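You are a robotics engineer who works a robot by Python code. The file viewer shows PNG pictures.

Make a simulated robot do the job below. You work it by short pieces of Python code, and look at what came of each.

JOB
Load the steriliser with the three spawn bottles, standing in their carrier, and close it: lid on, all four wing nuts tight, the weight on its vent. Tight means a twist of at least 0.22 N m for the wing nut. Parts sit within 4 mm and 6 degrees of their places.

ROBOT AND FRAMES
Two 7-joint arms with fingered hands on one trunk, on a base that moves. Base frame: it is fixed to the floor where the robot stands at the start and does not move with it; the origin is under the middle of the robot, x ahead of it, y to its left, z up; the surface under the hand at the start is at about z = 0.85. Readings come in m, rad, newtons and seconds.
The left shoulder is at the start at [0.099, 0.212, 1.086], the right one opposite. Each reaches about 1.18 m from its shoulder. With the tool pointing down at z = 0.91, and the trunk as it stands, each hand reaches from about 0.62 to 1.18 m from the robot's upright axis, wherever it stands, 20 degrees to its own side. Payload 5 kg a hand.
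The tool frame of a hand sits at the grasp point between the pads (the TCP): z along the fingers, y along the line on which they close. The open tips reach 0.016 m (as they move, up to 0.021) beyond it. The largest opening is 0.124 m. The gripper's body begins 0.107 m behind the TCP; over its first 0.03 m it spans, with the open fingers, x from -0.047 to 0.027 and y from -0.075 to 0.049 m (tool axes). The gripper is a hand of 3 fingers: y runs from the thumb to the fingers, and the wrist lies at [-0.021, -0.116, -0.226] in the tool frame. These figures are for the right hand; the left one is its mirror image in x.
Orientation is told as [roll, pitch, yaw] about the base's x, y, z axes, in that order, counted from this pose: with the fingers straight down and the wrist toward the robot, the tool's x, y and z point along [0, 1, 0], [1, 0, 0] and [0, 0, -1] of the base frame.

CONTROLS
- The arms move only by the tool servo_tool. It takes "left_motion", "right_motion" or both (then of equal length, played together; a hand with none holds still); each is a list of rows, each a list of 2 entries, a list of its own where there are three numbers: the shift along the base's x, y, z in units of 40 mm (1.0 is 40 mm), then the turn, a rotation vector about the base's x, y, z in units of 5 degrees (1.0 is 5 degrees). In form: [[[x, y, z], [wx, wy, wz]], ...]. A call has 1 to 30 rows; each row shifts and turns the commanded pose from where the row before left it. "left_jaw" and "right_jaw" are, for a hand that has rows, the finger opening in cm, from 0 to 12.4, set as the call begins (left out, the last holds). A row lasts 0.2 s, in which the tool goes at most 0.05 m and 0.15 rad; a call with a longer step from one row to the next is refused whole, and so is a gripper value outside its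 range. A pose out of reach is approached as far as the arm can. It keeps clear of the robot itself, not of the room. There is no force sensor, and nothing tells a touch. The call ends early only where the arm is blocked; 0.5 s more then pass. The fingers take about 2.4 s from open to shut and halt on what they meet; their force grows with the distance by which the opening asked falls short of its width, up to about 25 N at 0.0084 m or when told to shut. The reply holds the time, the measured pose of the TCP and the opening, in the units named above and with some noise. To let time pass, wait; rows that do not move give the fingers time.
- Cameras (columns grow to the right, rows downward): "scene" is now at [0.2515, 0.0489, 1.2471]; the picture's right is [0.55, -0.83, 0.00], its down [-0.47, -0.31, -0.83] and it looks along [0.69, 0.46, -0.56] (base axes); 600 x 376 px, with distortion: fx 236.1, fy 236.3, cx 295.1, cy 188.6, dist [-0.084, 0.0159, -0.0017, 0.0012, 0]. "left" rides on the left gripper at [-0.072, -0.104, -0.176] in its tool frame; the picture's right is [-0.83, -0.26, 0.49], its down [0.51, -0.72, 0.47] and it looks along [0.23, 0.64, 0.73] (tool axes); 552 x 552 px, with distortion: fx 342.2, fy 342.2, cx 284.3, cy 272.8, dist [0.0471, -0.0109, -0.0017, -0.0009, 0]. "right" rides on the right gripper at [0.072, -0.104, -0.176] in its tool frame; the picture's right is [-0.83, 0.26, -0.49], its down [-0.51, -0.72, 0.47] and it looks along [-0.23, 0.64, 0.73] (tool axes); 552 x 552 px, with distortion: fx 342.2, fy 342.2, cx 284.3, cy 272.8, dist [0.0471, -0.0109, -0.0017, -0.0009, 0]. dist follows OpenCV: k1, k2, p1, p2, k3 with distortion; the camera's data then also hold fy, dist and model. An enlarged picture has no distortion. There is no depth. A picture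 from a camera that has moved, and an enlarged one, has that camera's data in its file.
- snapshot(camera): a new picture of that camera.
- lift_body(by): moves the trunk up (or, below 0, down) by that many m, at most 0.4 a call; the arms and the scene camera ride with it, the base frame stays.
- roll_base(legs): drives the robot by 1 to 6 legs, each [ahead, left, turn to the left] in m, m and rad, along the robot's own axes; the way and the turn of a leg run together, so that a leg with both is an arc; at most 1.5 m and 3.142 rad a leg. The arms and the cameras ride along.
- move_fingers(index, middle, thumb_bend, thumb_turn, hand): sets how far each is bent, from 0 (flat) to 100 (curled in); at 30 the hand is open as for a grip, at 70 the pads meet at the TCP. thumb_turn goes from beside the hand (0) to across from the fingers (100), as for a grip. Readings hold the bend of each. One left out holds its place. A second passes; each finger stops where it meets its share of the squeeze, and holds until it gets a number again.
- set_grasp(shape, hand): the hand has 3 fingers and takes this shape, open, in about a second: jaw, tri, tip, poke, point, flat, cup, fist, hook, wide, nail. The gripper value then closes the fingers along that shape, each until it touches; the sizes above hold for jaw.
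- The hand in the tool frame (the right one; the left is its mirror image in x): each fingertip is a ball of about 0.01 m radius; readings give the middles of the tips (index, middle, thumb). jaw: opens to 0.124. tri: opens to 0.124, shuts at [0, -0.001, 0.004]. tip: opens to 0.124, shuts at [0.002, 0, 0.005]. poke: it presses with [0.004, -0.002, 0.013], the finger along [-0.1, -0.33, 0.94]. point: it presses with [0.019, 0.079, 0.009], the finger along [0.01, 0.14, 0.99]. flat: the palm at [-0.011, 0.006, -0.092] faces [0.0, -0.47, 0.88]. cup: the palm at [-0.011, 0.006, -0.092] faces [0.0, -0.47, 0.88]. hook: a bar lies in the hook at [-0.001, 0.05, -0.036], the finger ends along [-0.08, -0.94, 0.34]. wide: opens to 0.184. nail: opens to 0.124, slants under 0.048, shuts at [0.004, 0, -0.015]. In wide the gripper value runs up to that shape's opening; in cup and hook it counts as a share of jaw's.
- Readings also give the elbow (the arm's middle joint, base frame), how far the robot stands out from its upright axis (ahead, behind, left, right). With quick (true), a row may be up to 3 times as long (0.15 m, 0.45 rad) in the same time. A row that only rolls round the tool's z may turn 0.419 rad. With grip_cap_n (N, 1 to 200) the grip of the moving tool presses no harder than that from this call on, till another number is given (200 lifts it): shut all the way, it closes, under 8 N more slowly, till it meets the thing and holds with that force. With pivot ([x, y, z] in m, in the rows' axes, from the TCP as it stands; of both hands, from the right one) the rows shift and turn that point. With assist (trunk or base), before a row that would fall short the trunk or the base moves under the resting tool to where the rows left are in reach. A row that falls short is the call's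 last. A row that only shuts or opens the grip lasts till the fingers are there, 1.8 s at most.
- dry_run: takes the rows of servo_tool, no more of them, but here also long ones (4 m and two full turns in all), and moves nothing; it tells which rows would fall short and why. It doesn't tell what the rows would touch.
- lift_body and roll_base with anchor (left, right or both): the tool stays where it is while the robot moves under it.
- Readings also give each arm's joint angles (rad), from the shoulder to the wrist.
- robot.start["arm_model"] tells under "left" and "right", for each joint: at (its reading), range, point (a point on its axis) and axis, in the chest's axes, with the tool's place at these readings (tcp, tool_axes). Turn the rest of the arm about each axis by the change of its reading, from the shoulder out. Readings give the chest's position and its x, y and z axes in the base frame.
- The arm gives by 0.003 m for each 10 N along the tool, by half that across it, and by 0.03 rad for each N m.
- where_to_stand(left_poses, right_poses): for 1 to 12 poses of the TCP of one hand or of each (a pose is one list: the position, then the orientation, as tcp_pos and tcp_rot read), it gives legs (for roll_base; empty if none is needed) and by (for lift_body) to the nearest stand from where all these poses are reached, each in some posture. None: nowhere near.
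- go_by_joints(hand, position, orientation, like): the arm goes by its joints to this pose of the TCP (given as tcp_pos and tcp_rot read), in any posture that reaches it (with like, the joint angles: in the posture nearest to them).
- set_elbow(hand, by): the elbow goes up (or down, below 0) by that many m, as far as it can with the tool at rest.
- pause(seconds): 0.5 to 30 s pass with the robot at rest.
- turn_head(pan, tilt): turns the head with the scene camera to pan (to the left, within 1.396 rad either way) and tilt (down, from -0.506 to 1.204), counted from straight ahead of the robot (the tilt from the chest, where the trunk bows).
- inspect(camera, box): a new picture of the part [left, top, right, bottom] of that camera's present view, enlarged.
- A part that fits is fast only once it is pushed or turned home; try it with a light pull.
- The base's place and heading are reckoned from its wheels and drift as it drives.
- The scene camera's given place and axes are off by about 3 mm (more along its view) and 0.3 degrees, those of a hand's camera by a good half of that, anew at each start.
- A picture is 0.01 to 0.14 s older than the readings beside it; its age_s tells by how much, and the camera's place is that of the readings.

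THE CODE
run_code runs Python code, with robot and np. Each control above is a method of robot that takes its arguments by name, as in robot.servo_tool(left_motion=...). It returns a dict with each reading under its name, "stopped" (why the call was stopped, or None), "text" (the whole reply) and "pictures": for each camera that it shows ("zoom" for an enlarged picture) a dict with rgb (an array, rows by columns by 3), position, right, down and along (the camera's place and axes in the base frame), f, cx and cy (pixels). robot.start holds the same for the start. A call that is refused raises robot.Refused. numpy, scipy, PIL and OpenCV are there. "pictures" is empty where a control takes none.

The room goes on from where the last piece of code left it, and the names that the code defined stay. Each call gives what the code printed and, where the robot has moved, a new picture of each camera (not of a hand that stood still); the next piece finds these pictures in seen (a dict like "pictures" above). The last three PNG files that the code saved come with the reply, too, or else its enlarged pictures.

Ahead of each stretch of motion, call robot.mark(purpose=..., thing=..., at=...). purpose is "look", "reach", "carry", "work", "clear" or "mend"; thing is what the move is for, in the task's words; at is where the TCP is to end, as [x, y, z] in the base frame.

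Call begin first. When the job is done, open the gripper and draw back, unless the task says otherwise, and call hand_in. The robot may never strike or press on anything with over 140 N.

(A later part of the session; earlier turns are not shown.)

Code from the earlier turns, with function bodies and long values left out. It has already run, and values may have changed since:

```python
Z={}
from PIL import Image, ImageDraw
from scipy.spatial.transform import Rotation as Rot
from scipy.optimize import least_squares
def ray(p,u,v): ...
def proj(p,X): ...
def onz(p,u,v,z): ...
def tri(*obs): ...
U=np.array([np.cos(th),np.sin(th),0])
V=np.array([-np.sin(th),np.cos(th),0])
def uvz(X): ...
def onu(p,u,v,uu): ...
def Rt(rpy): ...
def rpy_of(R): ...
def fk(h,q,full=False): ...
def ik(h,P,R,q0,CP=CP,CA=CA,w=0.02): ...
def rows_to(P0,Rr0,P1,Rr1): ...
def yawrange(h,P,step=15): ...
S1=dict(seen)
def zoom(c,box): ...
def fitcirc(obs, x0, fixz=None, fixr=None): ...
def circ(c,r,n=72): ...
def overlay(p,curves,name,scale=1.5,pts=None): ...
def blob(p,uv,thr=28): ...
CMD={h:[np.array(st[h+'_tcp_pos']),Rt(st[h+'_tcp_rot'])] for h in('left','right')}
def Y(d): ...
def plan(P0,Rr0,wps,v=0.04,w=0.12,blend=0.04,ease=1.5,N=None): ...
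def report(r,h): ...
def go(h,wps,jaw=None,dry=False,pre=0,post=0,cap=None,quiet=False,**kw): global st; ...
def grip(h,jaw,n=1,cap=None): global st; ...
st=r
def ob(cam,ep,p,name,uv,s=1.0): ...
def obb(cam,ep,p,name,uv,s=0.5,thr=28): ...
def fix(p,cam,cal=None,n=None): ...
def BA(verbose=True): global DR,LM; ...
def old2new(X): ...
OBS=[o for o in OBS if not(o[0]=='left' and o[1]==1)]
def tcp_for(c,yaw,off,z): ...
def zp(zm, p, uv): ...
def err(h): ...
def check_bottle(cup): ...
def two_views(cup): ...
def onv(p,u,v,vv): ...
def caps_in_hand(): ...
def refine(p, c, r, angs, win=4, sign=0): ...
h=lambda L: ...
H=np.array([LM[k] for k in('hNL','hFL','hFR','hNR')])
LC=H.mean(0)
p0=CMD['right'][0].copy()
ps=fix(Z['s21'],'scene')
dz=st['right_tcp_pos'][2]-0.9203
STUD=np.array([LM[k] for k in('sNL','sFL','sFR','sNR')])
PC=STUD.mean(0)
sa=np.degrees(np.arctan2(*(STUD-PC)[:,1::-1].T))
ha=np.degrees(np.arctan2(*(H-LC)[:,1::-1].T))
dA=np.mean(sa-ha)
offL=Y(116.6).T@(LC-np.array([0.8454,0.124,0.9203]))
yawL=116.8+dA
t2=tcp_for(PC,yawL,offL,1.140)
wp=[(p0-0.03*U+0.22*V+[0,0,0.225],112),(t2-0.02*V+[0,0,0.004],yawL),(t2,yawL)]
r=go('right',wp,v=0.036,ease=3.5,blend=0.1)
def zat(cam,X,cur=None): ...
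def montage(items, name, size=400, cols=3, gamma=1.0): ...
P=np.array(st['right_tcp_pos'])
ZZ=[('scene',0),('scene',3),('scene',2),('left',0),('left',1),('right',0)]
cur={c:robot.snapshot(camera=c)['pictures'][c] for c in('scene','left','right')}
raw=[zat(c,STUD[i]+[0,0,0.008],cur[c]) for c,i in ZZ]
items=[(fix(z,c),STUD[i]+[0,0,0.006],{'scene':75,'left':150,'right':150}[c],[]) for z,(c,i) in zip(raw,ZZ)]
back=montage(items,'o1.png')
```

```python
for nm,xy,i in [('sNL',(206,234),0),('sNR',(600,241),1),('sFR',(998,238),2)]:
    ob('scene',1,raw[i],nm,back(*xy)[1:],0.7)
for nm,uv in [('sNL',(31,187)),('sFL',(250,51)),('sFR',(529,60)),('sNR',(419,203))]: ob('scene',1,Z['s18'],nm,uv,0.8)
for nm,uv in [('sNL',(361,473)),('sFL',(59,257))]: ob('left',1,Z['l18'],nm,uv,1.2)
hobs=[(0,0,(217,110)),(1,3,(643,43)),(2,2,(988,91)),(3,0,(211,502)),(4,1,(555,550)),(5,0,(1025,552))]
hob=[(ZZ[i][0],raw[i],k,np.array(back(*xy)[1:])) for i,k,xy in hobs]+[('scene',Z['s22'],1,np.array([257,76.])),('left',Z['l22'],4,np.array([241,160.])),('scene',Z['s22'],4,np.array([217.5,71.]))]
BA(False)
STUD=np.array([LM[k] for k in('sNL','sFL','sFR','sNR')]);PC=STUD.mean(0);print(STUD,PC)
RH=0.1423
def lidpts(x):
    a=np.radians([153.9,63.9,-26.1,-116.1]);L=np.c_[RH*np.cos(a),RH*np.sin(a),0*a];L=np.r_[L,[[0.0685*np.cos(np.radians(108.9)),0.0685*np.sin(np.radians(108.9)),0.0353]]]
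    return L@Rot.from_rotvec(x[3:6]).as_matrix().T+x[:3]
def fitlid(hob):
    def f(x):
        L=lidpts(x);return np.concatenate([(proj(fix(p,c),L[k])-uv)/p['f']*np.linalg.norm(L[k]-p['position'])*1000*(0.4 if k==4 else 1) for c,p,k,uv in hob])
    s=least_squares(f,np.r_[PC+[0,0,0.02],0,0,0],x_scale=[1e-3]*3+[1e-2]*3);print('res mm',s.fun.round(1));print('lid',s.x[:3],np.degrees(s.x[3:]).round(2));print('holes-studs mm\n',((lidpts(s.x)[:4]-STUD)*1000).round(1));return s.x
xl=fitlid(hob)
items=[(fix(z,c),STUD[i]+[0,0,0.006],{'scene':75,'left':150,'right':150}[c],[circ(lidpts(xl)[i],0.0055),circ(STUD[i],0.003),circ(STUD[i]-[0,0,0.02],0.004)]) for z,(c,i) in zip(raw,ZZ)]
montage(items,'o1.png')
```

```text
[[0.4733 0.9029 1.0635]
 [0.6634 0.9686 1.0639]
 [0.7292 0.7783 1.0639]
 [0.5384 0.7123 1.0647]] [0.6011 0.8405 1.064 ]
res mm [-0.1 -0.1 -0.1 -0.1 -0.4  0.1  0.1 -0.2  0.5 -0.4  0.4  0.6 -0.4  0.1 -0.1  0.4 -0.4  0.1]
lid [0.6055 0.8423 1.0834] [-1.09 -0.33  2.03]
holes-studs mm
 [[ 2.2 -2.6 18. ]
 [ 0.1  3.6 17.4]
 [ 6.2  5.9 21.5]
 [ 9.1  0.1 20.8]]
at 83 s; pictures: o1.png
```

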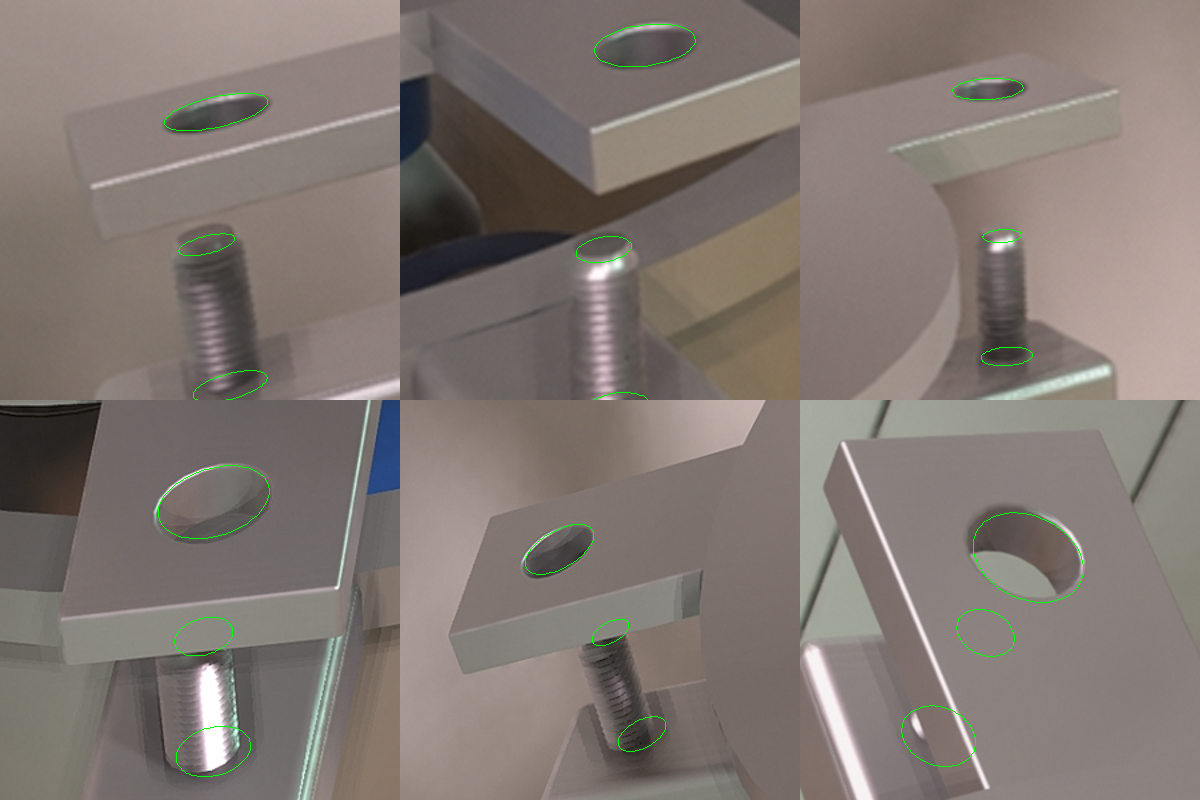

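```python
def shiftfix(p,c,pairs):
    # turn the camera slightly so that known points fall on their pixels
    q=fix(p,c);M=np.array([q['right'],q['down'],q['along']]).T
    def mk(w):
        k=dict(q);k['right'],k['down'],k['along']=(M@Rot.from_rotvec([w[0],w[1],0]).as_matrix()).T;return k
    s=least_squares(lambda w:np.concatenate([proj(mk(w),X)-uv for X,uv in pairs]),[0,0],x_scale=1e-3);return mk(s.x)
refs={0:(STUD[0],(206,234)),1:(STUD[3],(600,241)),2:(STUD[2],(998,238)),3:(STUD[0]-[0,0,0.0205],(200,748)),4:(STUD[1]-[0,0,0.0205],(628,735))}
def fitlid2(ob2,x0):
    def f(x):
        L=lidpts(x);return np.concatenate([(proj(p,L[k])-uv)/p['f']*np.linalg.norm(L[k]-p['position'])*1000*w for p,k,uv,w in ob2])
    s=least_squares(f,x0,x_scale=[1e-3]*3+[1e-2]*3);print('res mm',s.fun.round(1));print('lid',s.x[:3],((s.x[:3]-PC)*1000).round(1),np.degrees(s.x[3:]).round(2));print('holes-studs mm\n',((lidpts(s.x)[:4]-STUD)*1000).round(1));return s.x
ob2=[(shiftfix(raw[i],ZZ[i][0],[(refs[i][0],np.array(back(*refs[i][1])[1:]))]) if i in refs else fix(raw[i],ZZ[i][0]),k,np.array(back(*xy)[1:]),1 if i in refs else 0.4) for i,k,xy in hobs]
xl=fitlid2(ob2,xl)
def correct(h,xl,target):
    dR=Rot.from_rotvec(-xl[3:]).as_matrix();P=np.array(st[h+'_tcp_pos'])
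    Pn=target+dR@(P-xl[:3]);return CMD[h][0]+(Pn-P),dR@CMD[h][1]
Pn,Rn=correct('right',xl,PC+[0,0,0.012]);print(Pn-CMD['right'][0])
r=go('right',[(Pn,Rn)],v=0.004,w=0.012,ease=1,post=1)
cur={c:robot.snapshot(camera=c)['pictures'][c] for c in('scene','left','right')}
raw=[zat(c,STUD[i]+[0,0,0.004],cur[c]) for c,i in ZZ]
items=[(fix(z,c),STUD[i]-[0,0,0.002],{'scene':75,'left':150,'right':150}[c],[]) for z,(c,i) in zip(raw,ZZ)]
back=montage(items,'o1.png')
```

```text
res mm [-0.1  0.1 -0.  -0.2  0.   0.2 -0.  -0.  -0.1 -0.2 -0.4  0.4]
lid [0.6048 0.8411 1.0831] [ 3.7  0.6 19.1] [-1.34 -0.46  1.9 ]
holes-studs mm
 [[ 1.7 -3.5 17.1]
 [-0.3  2.3 16.7]
 [ 5.4  4.5 21.7]
 [ 8.1 -0.9 20.9]]
[-0.0033 -0.0019 -0.0071]
right t 84.9 stop None pos [0.5991 0.8412 1.1335] rpy [  0.1  -1.3 107.1] err mm [1.4 1.3 0.6] deg [-0.1   0.    0.08] w 0.0158
at 85 s; pictures: scene, right, o1.png
```

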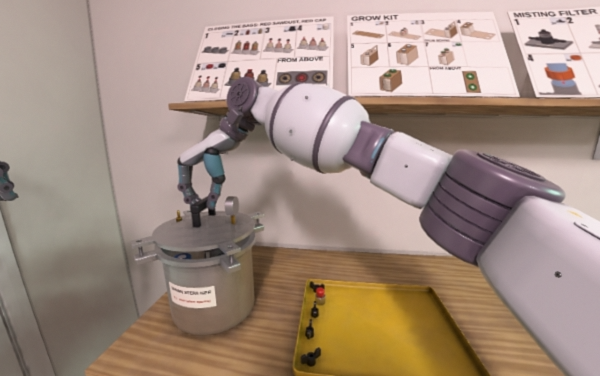

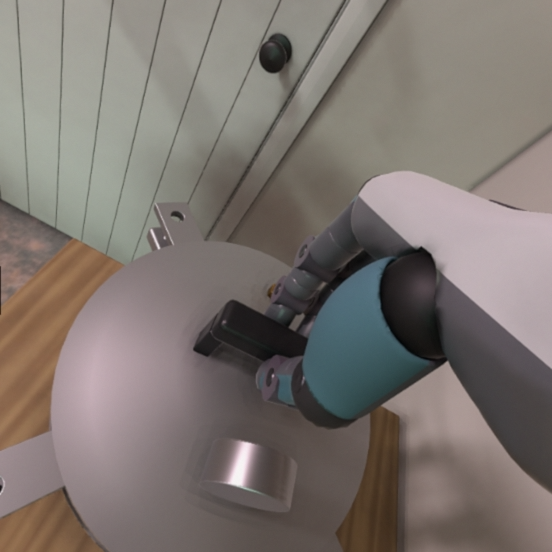

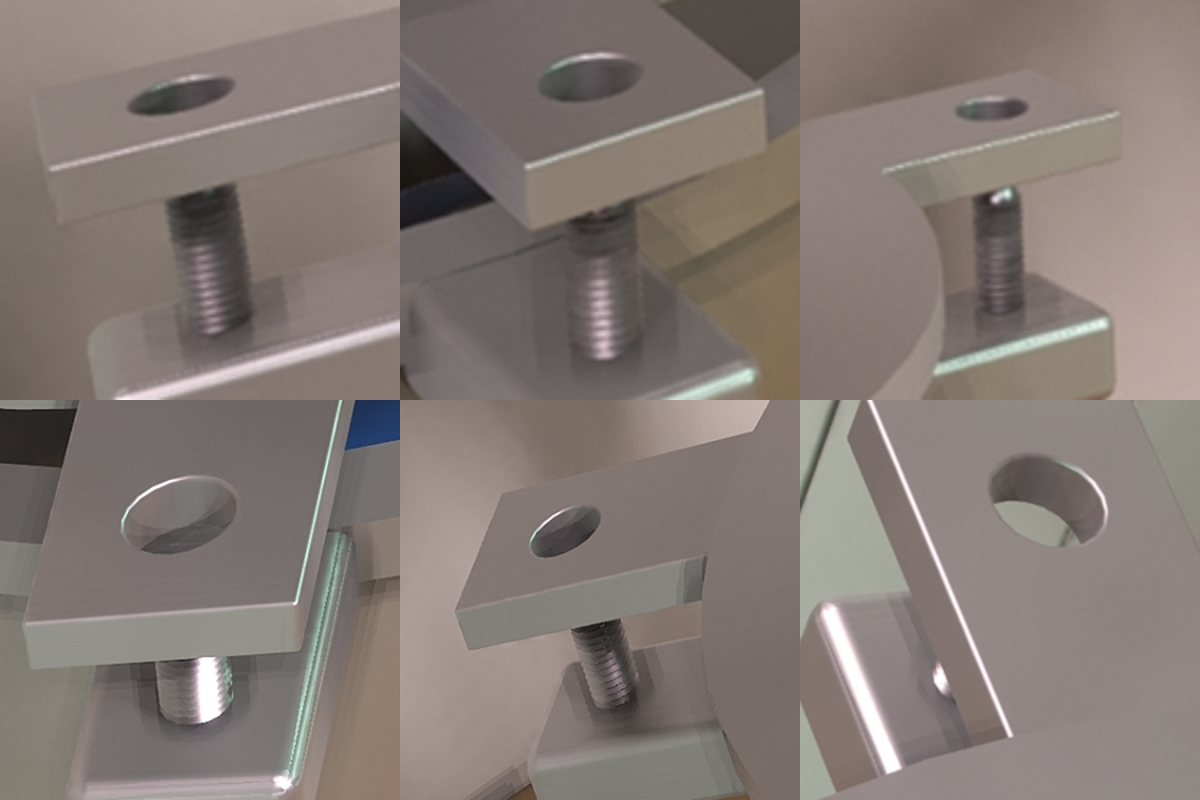

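```python
dz=np.array([0,0,0.0205])
refs={0:(STUD[0]-dz,(216,324)),1:(STUD[3]-dz,(605,346)),2:(STUD[2]-dz,(1001,307)),3:(STUD[0]-dz,(196,700)),4:(STUD[1]-dz,(615,693))}
hobs=[(0,0,(181,95)),(1,3,(590,77)),(2,2,(992,108)),(3,0,(179,514)),(4,1,(565,531)),(5,0,(1048,500))]
ob2=[(shiftfix(raw[i],ZZ[i][0],[(refs[i][0],np.array(back(*refs[i][1])[1:]))]) if i in refs else fix(raw[i],ZZ[i][0]),k,np.array(back(*xy)[1:]),1 if i in refs else 0.4) for i,k,xy in hobs]
xl=fitlid2(ob2,xl)
items=[(o[0],STUD[i]-[0,0,0.002],{'scene':75,'left':150,'right':150}[c],[circ(lidpts(xl)[i],0.0055),circ(STUD[i],0.003),circ(STUD[i]-dz,0.004)]) for o,(c,i) in zip(ob2,ZZ)]
_=montage(items,'o1.png')
```

```text
res mm [-0.3  0.1 -0.2  0.   0.2 -0.  -0.  -0.4 -0.2  0.1 -0.4  1. ]
lid [0.6015 0.8408 1.0757] [ 0.4  0.3 11.6] [-0.5  -0.02  0.14]
holes-studs mm
 [[ 0.2  0.1 11.5]
 [ 0.4  0.1 10.6]
 [ 0.2  0.2 12.4]
 [ 0.8  0.6 12. ]]
at 85 s; pictures: o1.png
```

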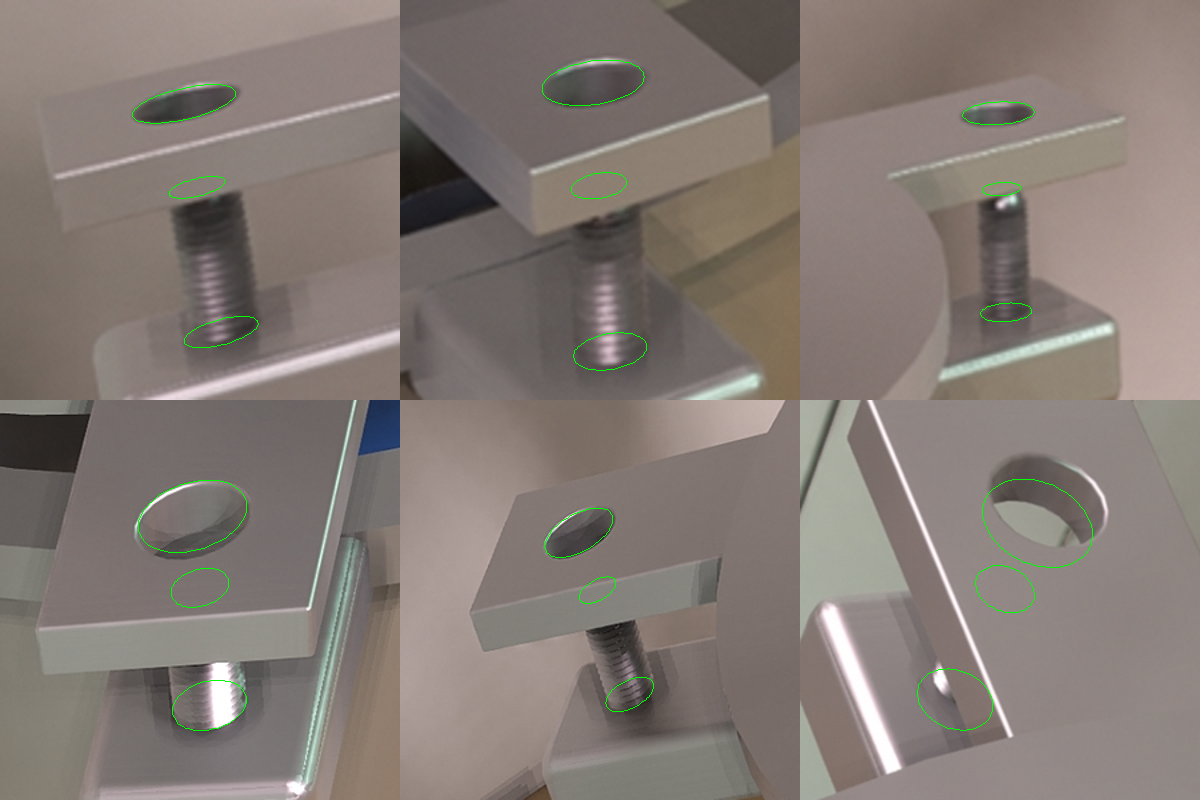

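```python
Pc,Rc=CMD['right'][0].copy(),CMD['right'][1].copy();e0=err('right')[2]
r=go('right',[(Pc+[-0.0003,-0.0002,-0.012],Rc)],v=0.003,ease=1)
if err('right')[2]-e0<0.0025:
    r=go('right',[(Pc+[-0.0003,-0.0002,-0.0265],Rc)],v=0.004,ease=1,post=1)
cur={c:robot.snapshot(camera=c)['pictures'][c] for c in('scene','left','right')}
raw=[zat(c,STUD[i]-[0,0,0.01],cur[c]) for c,i in ZZ]
items=[(fix(z,c),STUD[i]-[0,0,0.014],{'scene':100,'left':200,'right':200}[c],[]) for z,(c,i) in zip(raw,ZZ)]
back=montage(items,'o1.png')
```

```text
right t 86.4 stop None pos [0.6004 0.8404 1.1213] rpy [  0.1  -1.3 107.1] err mm [3.  0.7 0.4] deg [-0.1   0.    0.08] w 0.0158
right t 87.7 stop None pos [0.5986 0.8402 1.1094] rpy [  0.   -1.4 107.2] err mm [1.2 0.5 3. ] deg [ 0.03 -0.02  0.19] w 0.0159
at 88 s; pictures: scene, right, o1.png
```

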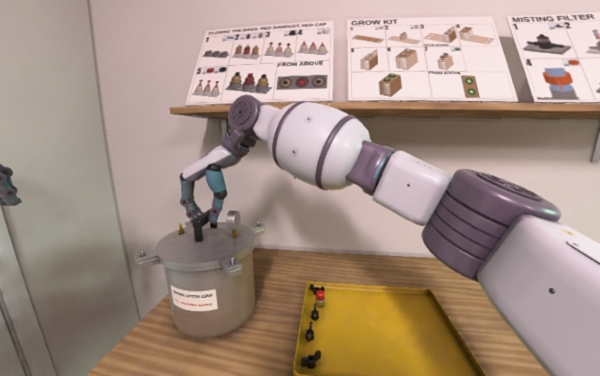

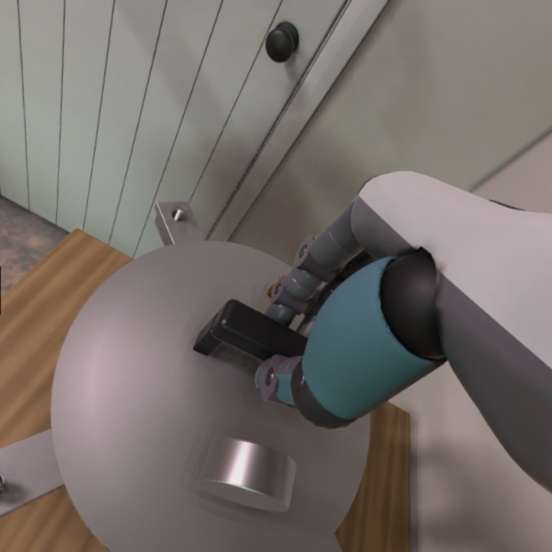

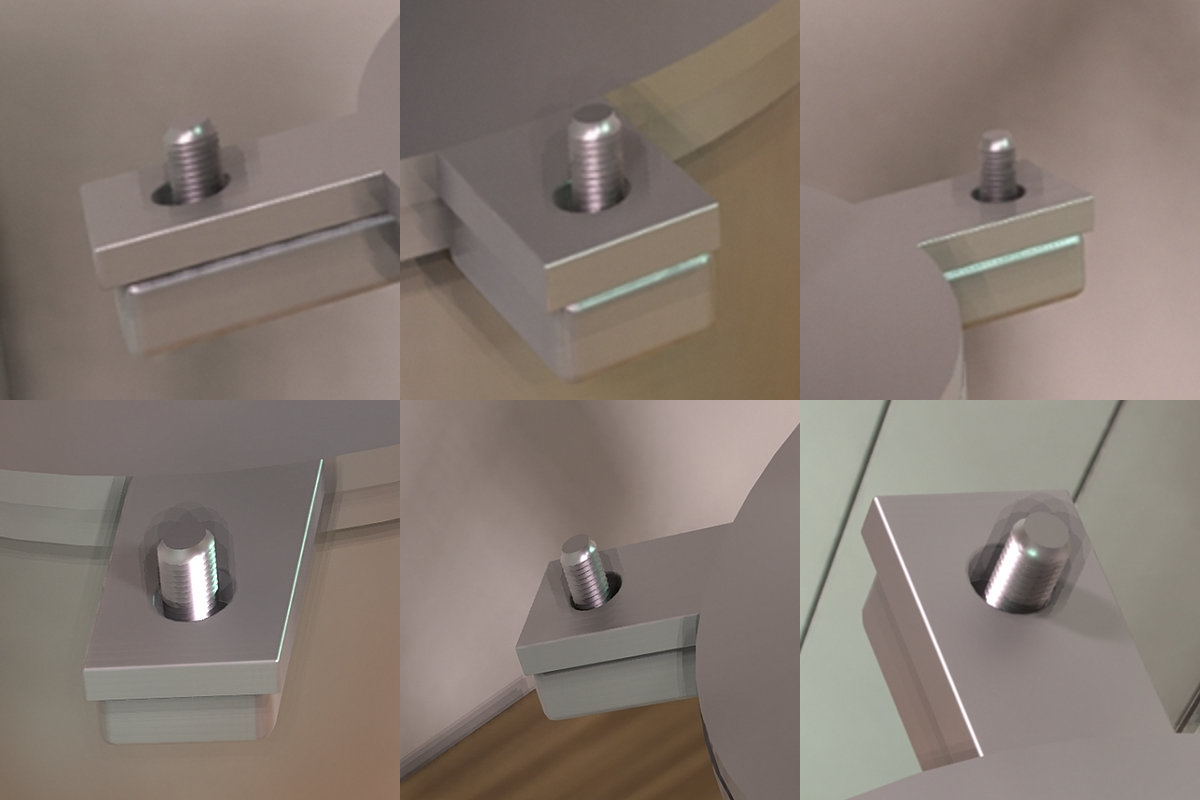

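```python
for (c,i),z,xy in zip(ZZ,raw,[(189,127),(594,113),(996,135),(185,535),(577,544),(1046,529)]):
    ob(c,1,z,['sNL','sFL','sFR','sNR'][i]+'2',back(*xy)[1:],1.0)
    print(c,i,(onz(fix(z,c),*back(*xy)[1:],1.064)-STUD[i])*1000)
Z['s23']=zoom('scene',[150,70,300,165])
Z['s23n']=zoom('scene',[270,280,370,376])
up=lambda k,s,g=0.7:Image.fromarray(Z[k]['rgb']).resize((int(Z[k]['rgb'].shape[1]*s),int(Z[k]['rgb'].shape[0]*s)),Image.BICUBIC).point(lambda x:255*(x/255)**g)
up('r8a',2).save('o1.png');up('r8b',2).save('o2.png');up('s23',2,1).save('o3.png')
```

```text
scene 0 [-0.5154 -0.8678  0.4786]
scene 3 [ 1.9116  1.707  -0.7272]
scene 2 [0.9523 1.2213 0.1312]
left 0 [1.1366 1.019  0.4786]
left 1 [1.5927 1.0722 0.0804]
right 0 [0.5444 2.3574 0.4786]
at 88 s; pictures: o1.png, o2.png, o3.png
```

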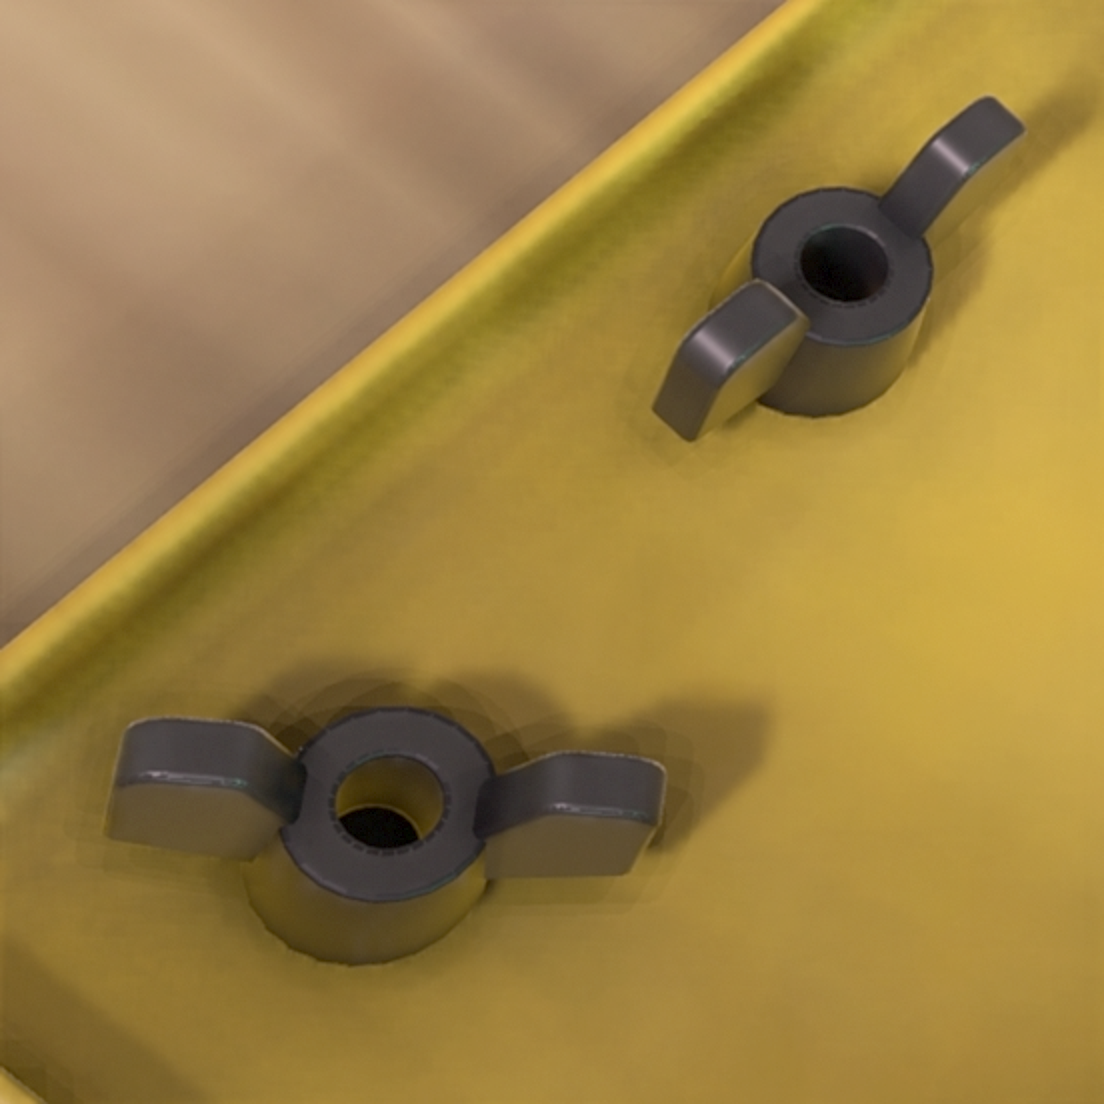

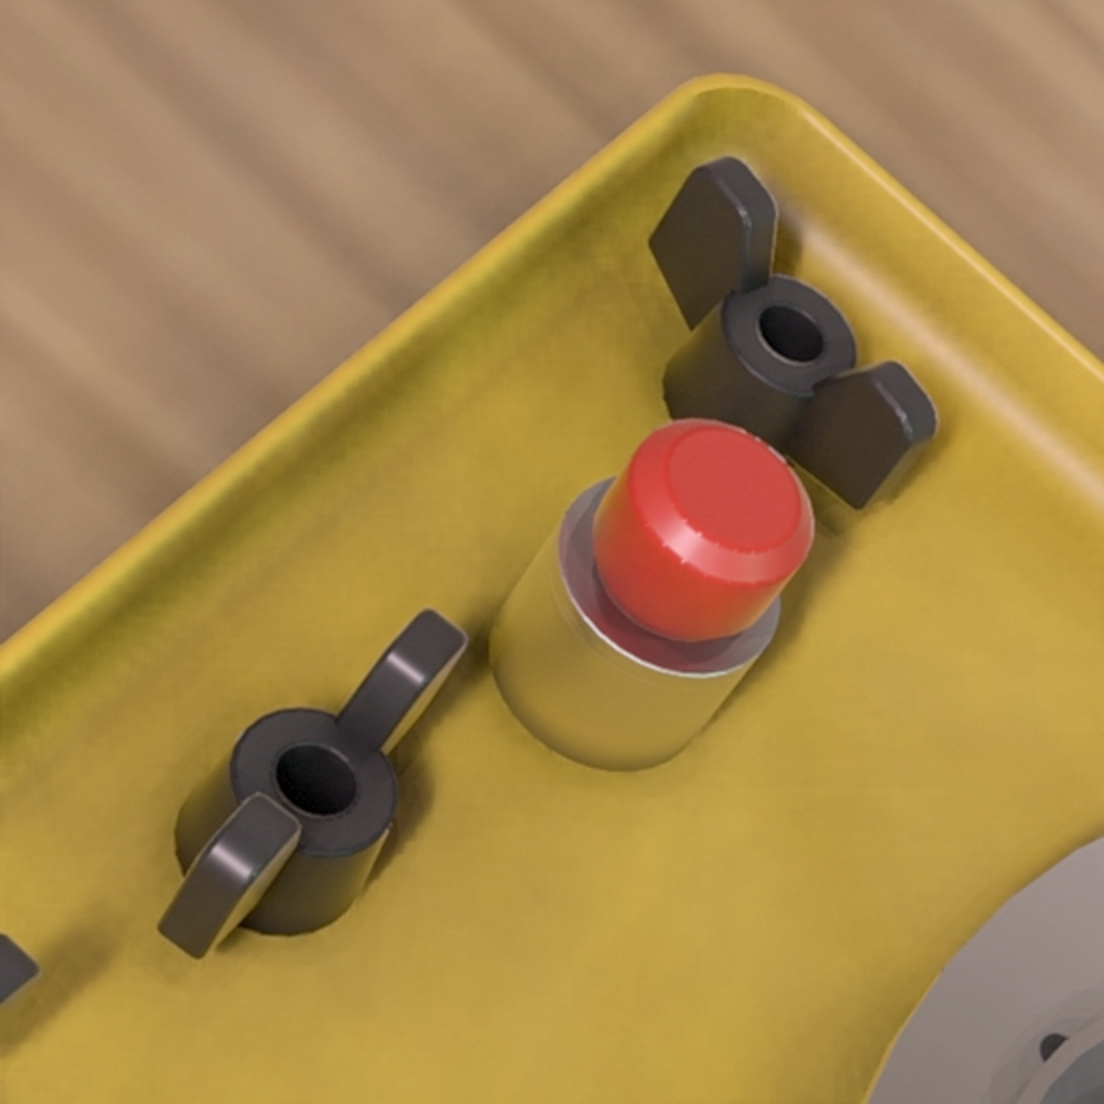

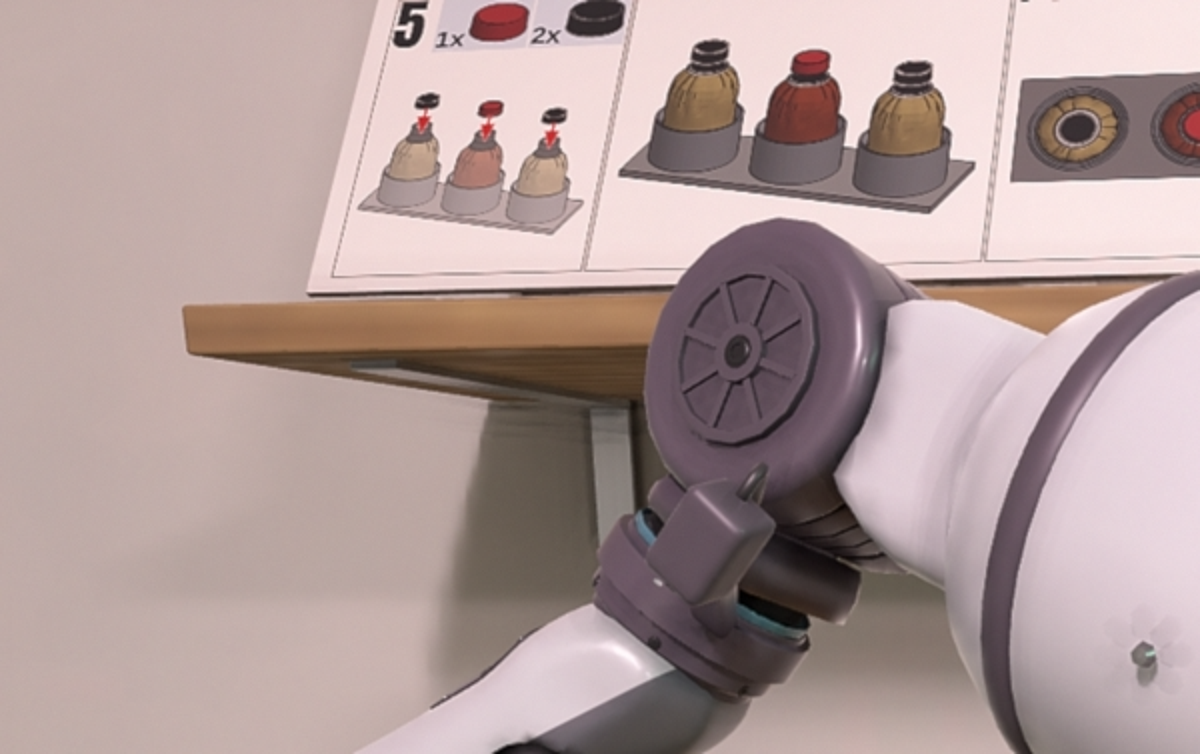

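```python
hh=lambda L:(np.array(L,float)+0.5)/2-0.5
ob('right',1,Z['r8a'],'n1',hh((390,803)));ob('right',1,Z['r8a'],'n2',hh((843,264)));ob('right',1,Z['r8b'],'n3',hh((315,780)));ob('right',1,Z['r8b'],'n4',hh((791,333)));ob('right',1,Z['r8b'],'wtop',hh((735,487)),1.5)
for n,uv in [('n1',(450,421)),('n2',(307,312.5)),('n3',(218,204)),('n4',(93,84))]: ob('left',0,Z['l_nuts'],n,uv,1.2)
ob('scene',1,Z['s6'],'n1',(58,361));ob('scene',1,Z['s6'],'n4',(75,149));ob('scene',1,Z['s6'],'wtop',(86,160));ob('scene',0,Z['s_tray'],'n1',(131,250));ob('scene',0,Z['s_tray'],'n2',(163,212))
OBS=[o for o in OBS if not o[3].endswith('2') or o[3] in('b2','n2')]
BA()
pa=fix(Z['r8a'],'right');pb=fix(Z['r8b'],'right')
zt=np.mean([LM['n%d'%i][2] for i in(1,2,3,4)])
print('hub top',fitcirc([(pa,hh([(390,708),(480,745),(480,850),(385,900),(300,858),(310,745)]))],[*LM['n1'][:2],zt,0.009],fixz=zt))
print('hub bot',[fitcirc([(pa,hh([(245,880),(280,938),(355,965),(440,940),(485,885)]))],[*LM['n1'][:2],z,0.01],fixz=z) for z in (zt-0.012,zt-0.014,zt-0.016)],LM['n1'])
for nm,u1,u2 in [('wing tip top',(125,752),(440,482)),('wing tip top',(661,790),(455,361))]:
    print(nm,[onz(pa,*hh(u1),z)-LM['n1'] for z in(zt+0.005,zt+0.008)],[old2new(onz(fix(Z['l_nuts'],'left'),*u2,z))-LM['n1'] for z in(zt+0.005,zt+0.008)])
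p=fix(Z['s23'],'scene');print('shelf corner',uvz(tri((p,*hh((188,353))),(fix(OBS[0][2],'scene') if 0 else fix(S1['scene'],'scene'),93,21))[0]))
c,e=tri((p,*hh((188,353))),(fix(Z['r13'],'right'),*zp(Z['r13'],Z['r13'],(0,0)))) if 0 else (None,None)
Pq,Rq,pts=fk('right',st['right_joint angles'],True);Wc=np.array(st['chest position'])+np.array(st['chest axes']).T@pts[5];print('wrist',Wc,uvz(Wc))
o,d=ray(p,*hh((785,218)));print('top of wrist disc',o+d*((Wc-o)@d))
```

```text
scene [ 2.3  0.  -1.4] [ 0.09 -0.1   0.11] sd [1.1 1.3 0.8]
left [-1.1 -1.1 -0.7] [-0.03 -0.02 -0.2 ] sd [1.2 1.1 1. ]
right [0.8 0.  1.9] [0.24 0.1  0.12] sd [0.9 0.9 1. ]
drift [-0.001   0.006  -0.0025] rms 0.62
b1 [0.5979 0.4633 0.9913] [0.7 0.7 1.3]
b2 [0.6087 0.3741 0.9913] [0.7 0.7 1.3]
b3 [0.6523 0.3028 0.9915] [0.8 0.8 1.3]
hFL [0.8898 0.2579 0.8658] [1.6 1.  2. ]
hFR [0.9817 0.0784 0.8644] [3.2 1.4 3. ]
hNL [0.7102 0.1669 0.8662] [1.1 0.9 1.7]
hNR [ 0.8009 -0.0123  0.8659] [2.2 1.3 2.5]
knob [0.7602 0.4464 1.0367] [0.8 0.7 1.4]
n1 [0.5544 0.55   0.8708] [0.8 0.7 1.7]
n2 [0.6165 0.5773 0.8712] [0.9 0.8 1.9]
n3 [0.6804 0.5891 0.8698] [1.8 1.1 3.1]
n4 [0.771  0.6163 0.8712] [2.2 1.1 2.7]
sFL [0.6632 0.9685 1.0639] [1.1 1.  1.4]
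sFR [0.7291 0.7782 1.0638] [1.1 0.8 1.4]
sNL [0.4731 0.9028 1.0637] [0.8 0.9 1.3]
sNR [0.5382 0.712  1.0648] [1.3 1.3 1.4]
vent [0.8144 0.1836 0.9012] [1.4 1.  1.8]
wtop [0.7298 0.5919 0.8935] [0.9 0.8 1.6]
  big right 1 sNR [ 67. 211.] [-0.7 -3.2]
hub top (array([0.5544, 0.5504, 0.8707, 0.0087]), np.float64(0.45))
hub bot [(array([0.5535, 0.5497, 0.8587, 0.0102]), np.float64(0.09)), (array([0.554 , 0.5502, 0.8567, 0.0103]), np.float64(0.09)), (array([0.5545, 0.5506, 0.8547, 0.0104]), np.float64(0.09))] [0.5544 0.55   0.8708]
wing tip top [array([-0.0166,  0.0143,  0.005 ]), array([-0.0172,  0.0135,  0.008 ])] [array([-0.0188,  0.0137,  0.005 ]), array([-0.0196,  0.0136,  0.008 ])]
wing tip top [array([ 0.0181, -0.0115,  0.005 ]), array([ 0.0171, -0.0121,  0.008 ])] [array([ 0.0175, -0.0126,  0.005 ]), array([ 0.0165, -0.0126,  0.008 ])]
shelf corner [0.9757 0.815  1.3648]
wrist [0.6537 0.7312 1.3326] [0.8362 0.5125 1.3326]
top of wrist disc [0.6408 0.7354 1.3815]
at 88 s; pictures: none, as the robot has not moved
```

```python
ln=fix(Z['l_nuts'],'left')
def rim_z():
    for z in (0.862,0.865,0.868,0.871):
        a=[uvz(onz(pa,*hh(u),z))[:2] for u in [(10,660),(400,343),(785,10)]]+[uvz(onz(pb,*hh(u),z))[:2] for u in [(10,655),(640,135)]]
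        b=[uvz(old2new(onz(ln,*u,z)))[:2] for u in [(40,125),(240,322),(430,520)]]
        s=fix(Z['s23n'],'scene')
        print(z,np.round(a,4).tolist(),np.round(b,4).tolist())
rim_z()
print('back rim',uvz(onz(pb,*hh((830,128)),0.868)),uvz(onz(pb,*hh((1090,372)),0.868)))
print('front rim',uvz(old2new(onz(ln,520,516,0.868))))
zw=zt+0.0072
W={1:(pa,(125,752),(661,790)),2:(pa,(708,358),(1005,112)),3:(pb,(222,865),(447,624)),4:(pb,(722,162),(925,420))}
NUT={}
for i,(p,a,b) in W.items():
    A=onz(p,*hh(a),zw);Bb=onz(p,*hh(b),zw);c=onz(p,*[o[4] for o in OBS if o[3]=='n%d'%i and o[0]=='right'][0],0.8708)
    ang=np.degrees(np.arctan2(*(Bb-A)[1::-1]))%180;NUT[i]=(c,ang);print(i,c,uvz(c),'ang',ang.round(1),'span',np.linalg.norm(Bb-A).round(4),(A+Bb)/2-c)
print('weight',uvz(LM['wtop']))
def nutwire(c,ang,R=np.eye(3)):
    # c: centre of hub top
    a=np.radians(ang);ex=np.array([np.cos(a),np.sin(a),0]);ey=np.array([-np.sin(a),np.cos(a),0]);ez=np.array([0,0,1.]);out=[circ([0,0,0],0.0087,36),circ([0,0,0],0.004,24),circ([0,0,-0.015],0.0103,36)]
    prof=[(0.008,0),(0.0135,0.0075),(0.0205,0.0075),(0.022,0.005),(0.022,-0.005),(0.010,-0.011)]
    for s in(1,-1):
        for t in(1,-1): out.append(np.array([s*r*ex+t*0.0026*ey+z*ez for r,z in prof]))
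    return [o@R.T+c for o in out]
cv=sum([nutwire(*NUT[i]) for i in NUT],[])
overlay(pa,cv,'o1.png',1.6);overlay(pb,cv,'o2.png',1.6)
full=dict(S1['right']);full.update({k:Z['r13'][k] for k in('position','right','down','along')})
print('shelf corner',[uvz(x) if x.size==3 else x for x in tri((fix(Z['s23'],'scene'),*hh((188,353))),(fix(full,'right'),384,27))])
print([robot.snapshot(camera='right')['pictures']['right']['position'] for i in range(3)])
```

```text
0.862 [[0.6809, 0.4014], [0.7249, 0.4011], [0.7795, 0.4023], [0.8134, 0.4017], [0.9334, 0.4018]] [[0.9277, 0.4008], [0.7779, 0.3974], [0.6718, 0.3979]]
0.865 [[0.6801, 0.4007], [0.7237, 0.4004], [0.7778, 0.4016], [0.8115, 0.401], [0.9304, 0.4011]] [[0.9253, 0.4008], [0.7765, 0.3975], [0.6709, 0.3979]]
0.868 [[0.6793, 0.4], [0.7225, 0.3997], [0.7761, 0.4009], [0.8095, 0.4003], [0.9274, 0.4004]] [[0.9229, 0.4008], [0.775, 0.3975], [0.6701, 0.3979]]
0.871 [[0.6785, 0.3993], [0.7213, 0.399], [0.7744, 0.4002], [0.8076, 0.3996], [0.9244, 0.3997]] [[0.9206, 0.4008], [0.7735, 0.3975], [0.6693, 0.398]]
back rim [0.9513 0.3856 0.868 ] [0.9495 0.3398 0.868 ]
front rim [0.6516 0.3744 0.868 ]
1 [0.5542 0.5504 0.8708] [0.689  0.368  0.8708] ang 143.3 span 0.0429 [0.0004 0.0004 0.0071]
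2 [0.6166 0.578  0.8708] [0.7567 0.3764 0.8708] ang 14.4 span 0.0416 [0.0006 0.0002 0.0071]
3 [0.6798 0.5894 0.8708] [0.8205 0.3692 0.8708] ang 20.0 span 0.0417 [0.0006 0.0005 0.0071]
4 [0.7714 0.6171 0.8708] [0.9162 0.3694 0.8708] ang 92.3 span 0.0407 [0.0019 0.0007 0.0071]
weight [0.8691 0.3572 0.8935]
shelf corner [array([0.9613, 0.8042, 1.3633]), array([0., 0.])]
[array([0.5629, 0.7161, 1.2815]), array([0.5629, 0.7161, 1.2815]), array([0.5629, 0.7161, 1.2815])]
at 88 s; pictures: o1.png, o2.png
```

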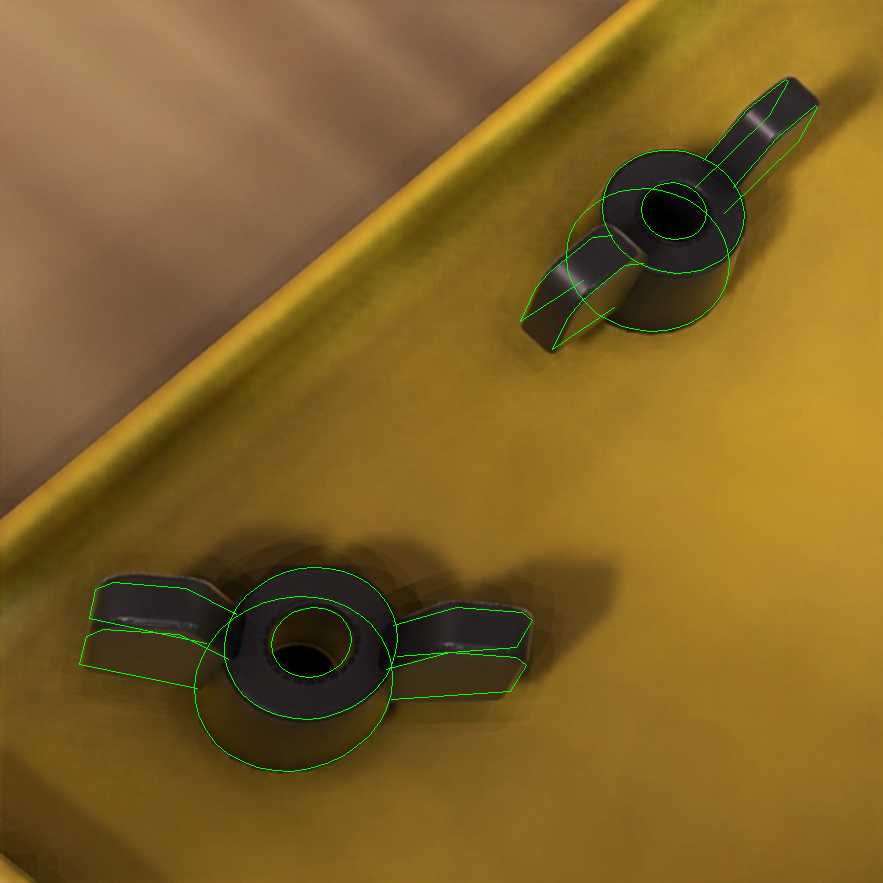

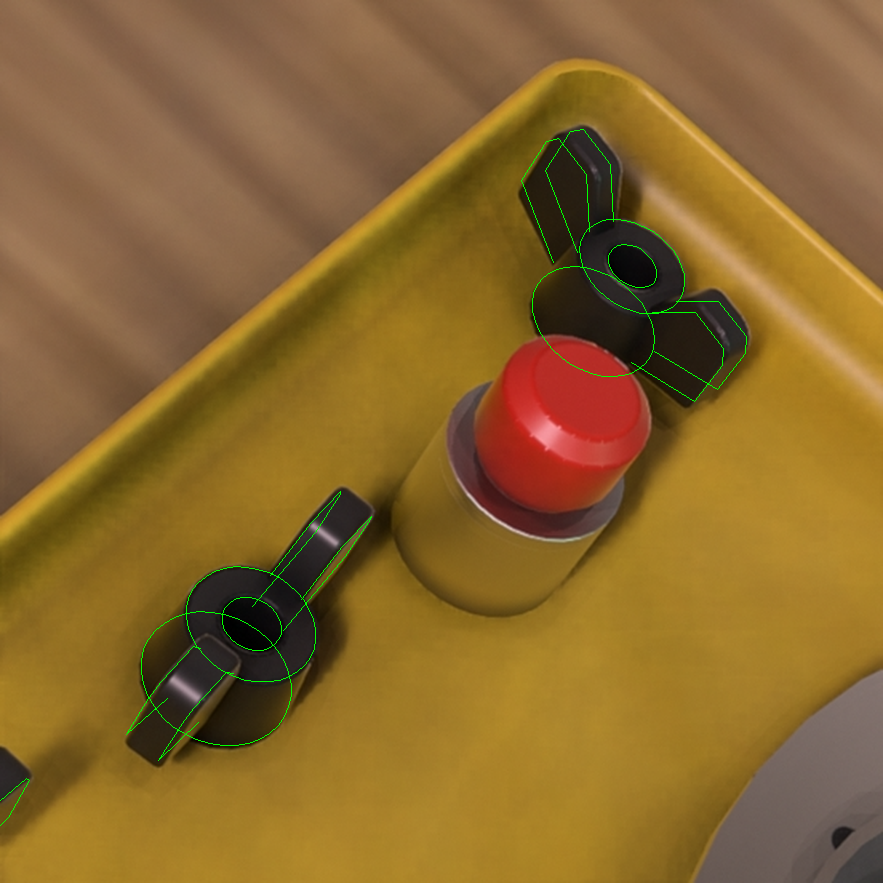

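```python
Pc=CMD['right'][0].copy();Rc=CMD['right'][1].copy()
c1,a1=NUT[1];yaw1=a1-90
t=tcp_for(c1,yaw1,(-0.003,0.0015),0.905)
wp=[(Pc+[0,0,0.045],Rc),(PC-0.16*V-0.07*U+[0,0,0.085],80),(t+[0,0,0.09],yaw1),(t,yaw1)]
go('right',wp,dry=True)
robot.mark(purpose='clear',thing='lid',at=list(Pc+[0,0,0.045]))
go('right',[(Pc+[0,0,0.002],Rc)],jaw=3.2,post=2)
robot.mark(purpose='reach',thing='wing nut 1',at=[t[0],t[1],0.874])
r=go('right',wp,v=0.04,ease=2,blend=0.03)
cur={c:robot.snapshot(camera=c)['pictures'][c] for c in('scene','right')}
za=zat('right',c1,cur['right']);zb=zat('scene',c1+[0,0,0.012],cur['scene'])
back=montage([(fix(za,'right'),c1,270,nutwire(c1,a1)),(fix(zb,'scene'),c1+[0,0,0.012],185,nutwire(c1,a1))],'o1.png',600,2,0.7)
```

```text
14 every row is in reach
right fingertips at the last pose, as now bent (base frame): [[0.554, 0.572, 0.901], [0.575, 0.558, 0.901], [0.541, 0.537, 0.903]]
right t 90.1 stop None pos [0.5974 0.8402 1.1078] rpy [  0.1  -1.4 107.1] err mm [-0.   0.5 -0.6] deg [-0.05  0.02  0.08] w 0.0329
right t 93.5 stop None pos [0.5515 0.553  0.9037] rpy [ 0.1  0.1 53.4] err mm [ 0.6  2.  -1.3] deg [-0.02  0.16  0.06] w 0.0329
at 94 s; pictures: scene, right, o1.png
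```

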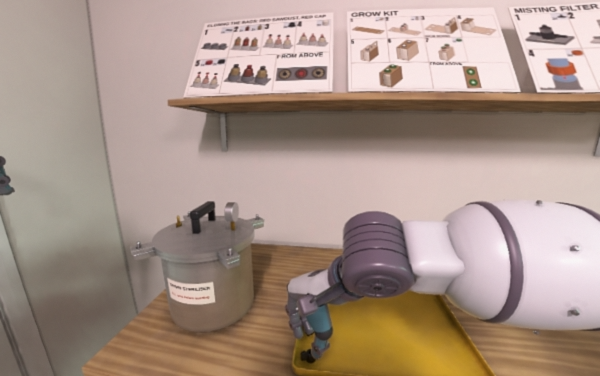

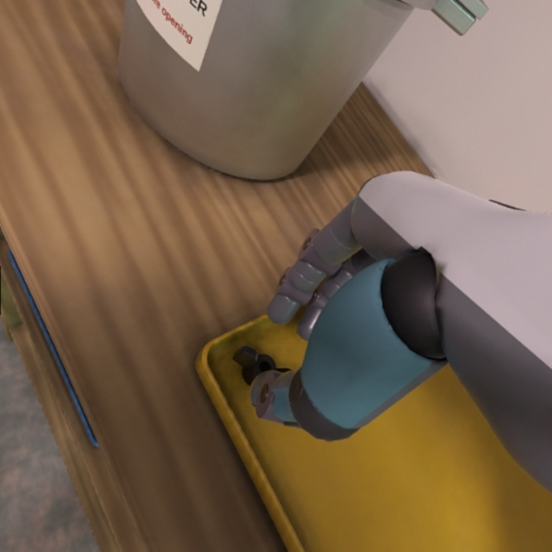

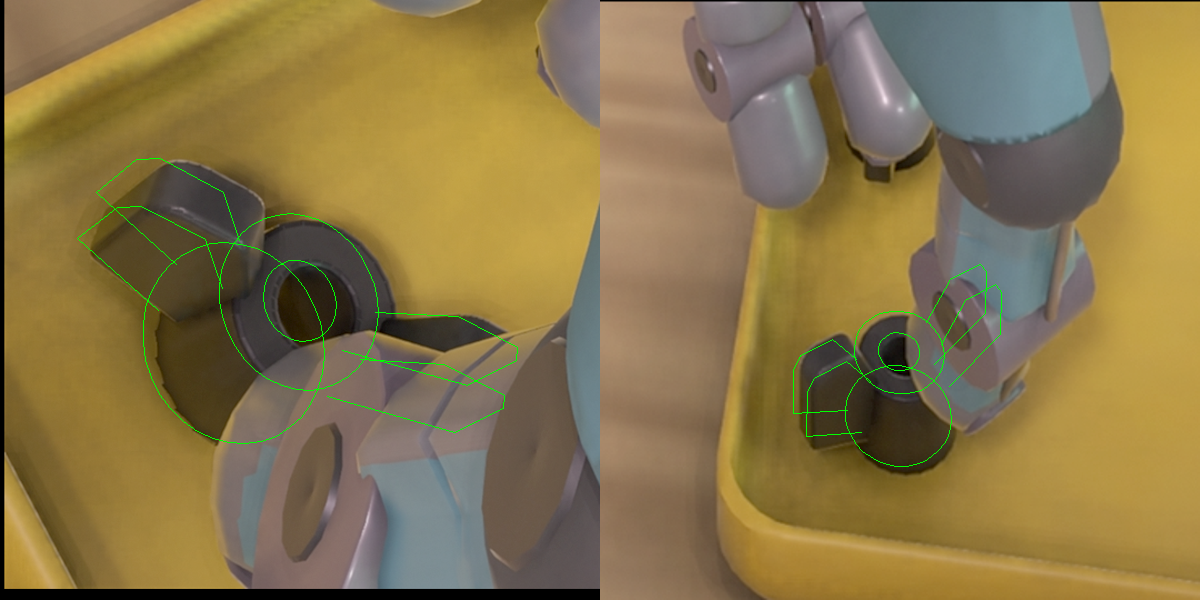

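```python
X,e=tri(back(314,303),back(904,355));print(X,e,onz(*back(314,303),0.8708),onz(*back(904,355),0.8708))
def totool(h,X): return Rt(st[h+'_tcp_rot']).T@(np.array(X)-np.array(st[h+'_tcp_pos']))
Xn=onz(*back(314,303),0.8705);print('in tool',totool('right',Xn))
def aim(h,X,want):
    # commanded position that brings point X to 'want' in the tool frame, at the commanded orientation
    return CMD[h][0]+Rt(st[h+'_tcp_rot'])@(totool(h,X)-np.array(want))
t=aim('right',Xn,(-0.003,0.0015,0.003));print(t)
r=go('right',[([t[0],t[1],0.893],None),(t,None)],v=0.008,jaw=2.1,blend=0.005,post=1);print(r['right_fingertips'])
cur={c:robot.snapshot(camera=c)['pictures'][c] for c in('scene','right')}
za=zat('right',Xn,cur['right']);zb=zat('scene',Xn+[0,0,0.005],cur['scene'])
back=montage([(fix(za,'right'),Xn,270,[]),(fix(zb,'scene'),Xn+[0,0,0.005],185,[])],'o1.png',600,2,0.7)
```

```text
[0.5591 0.5511 0.8646] [0.1 0.1] [0.5556 0.5499 0.8708] [0.5539 0.5493 0.8708]
in tool [-0.0053  0.0002  0.0332]
[0.5519 0.5486 0.8748]
right t 95.1 stop None pos [0.5538 0.5501 0.8734] rpy [ 0.1  0.1 53.4] err mm [ 1.9  1.5 -1.4] deg [-0.02  0.16  0.06] w 0.019
[[0.0077, 0.0198, 0.005], [-0.0142, 0.0198, 0.0056], [-0.0001, -0.0211, 0.0049]]
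at 95 s; pictures: scene, right, o1.png
```

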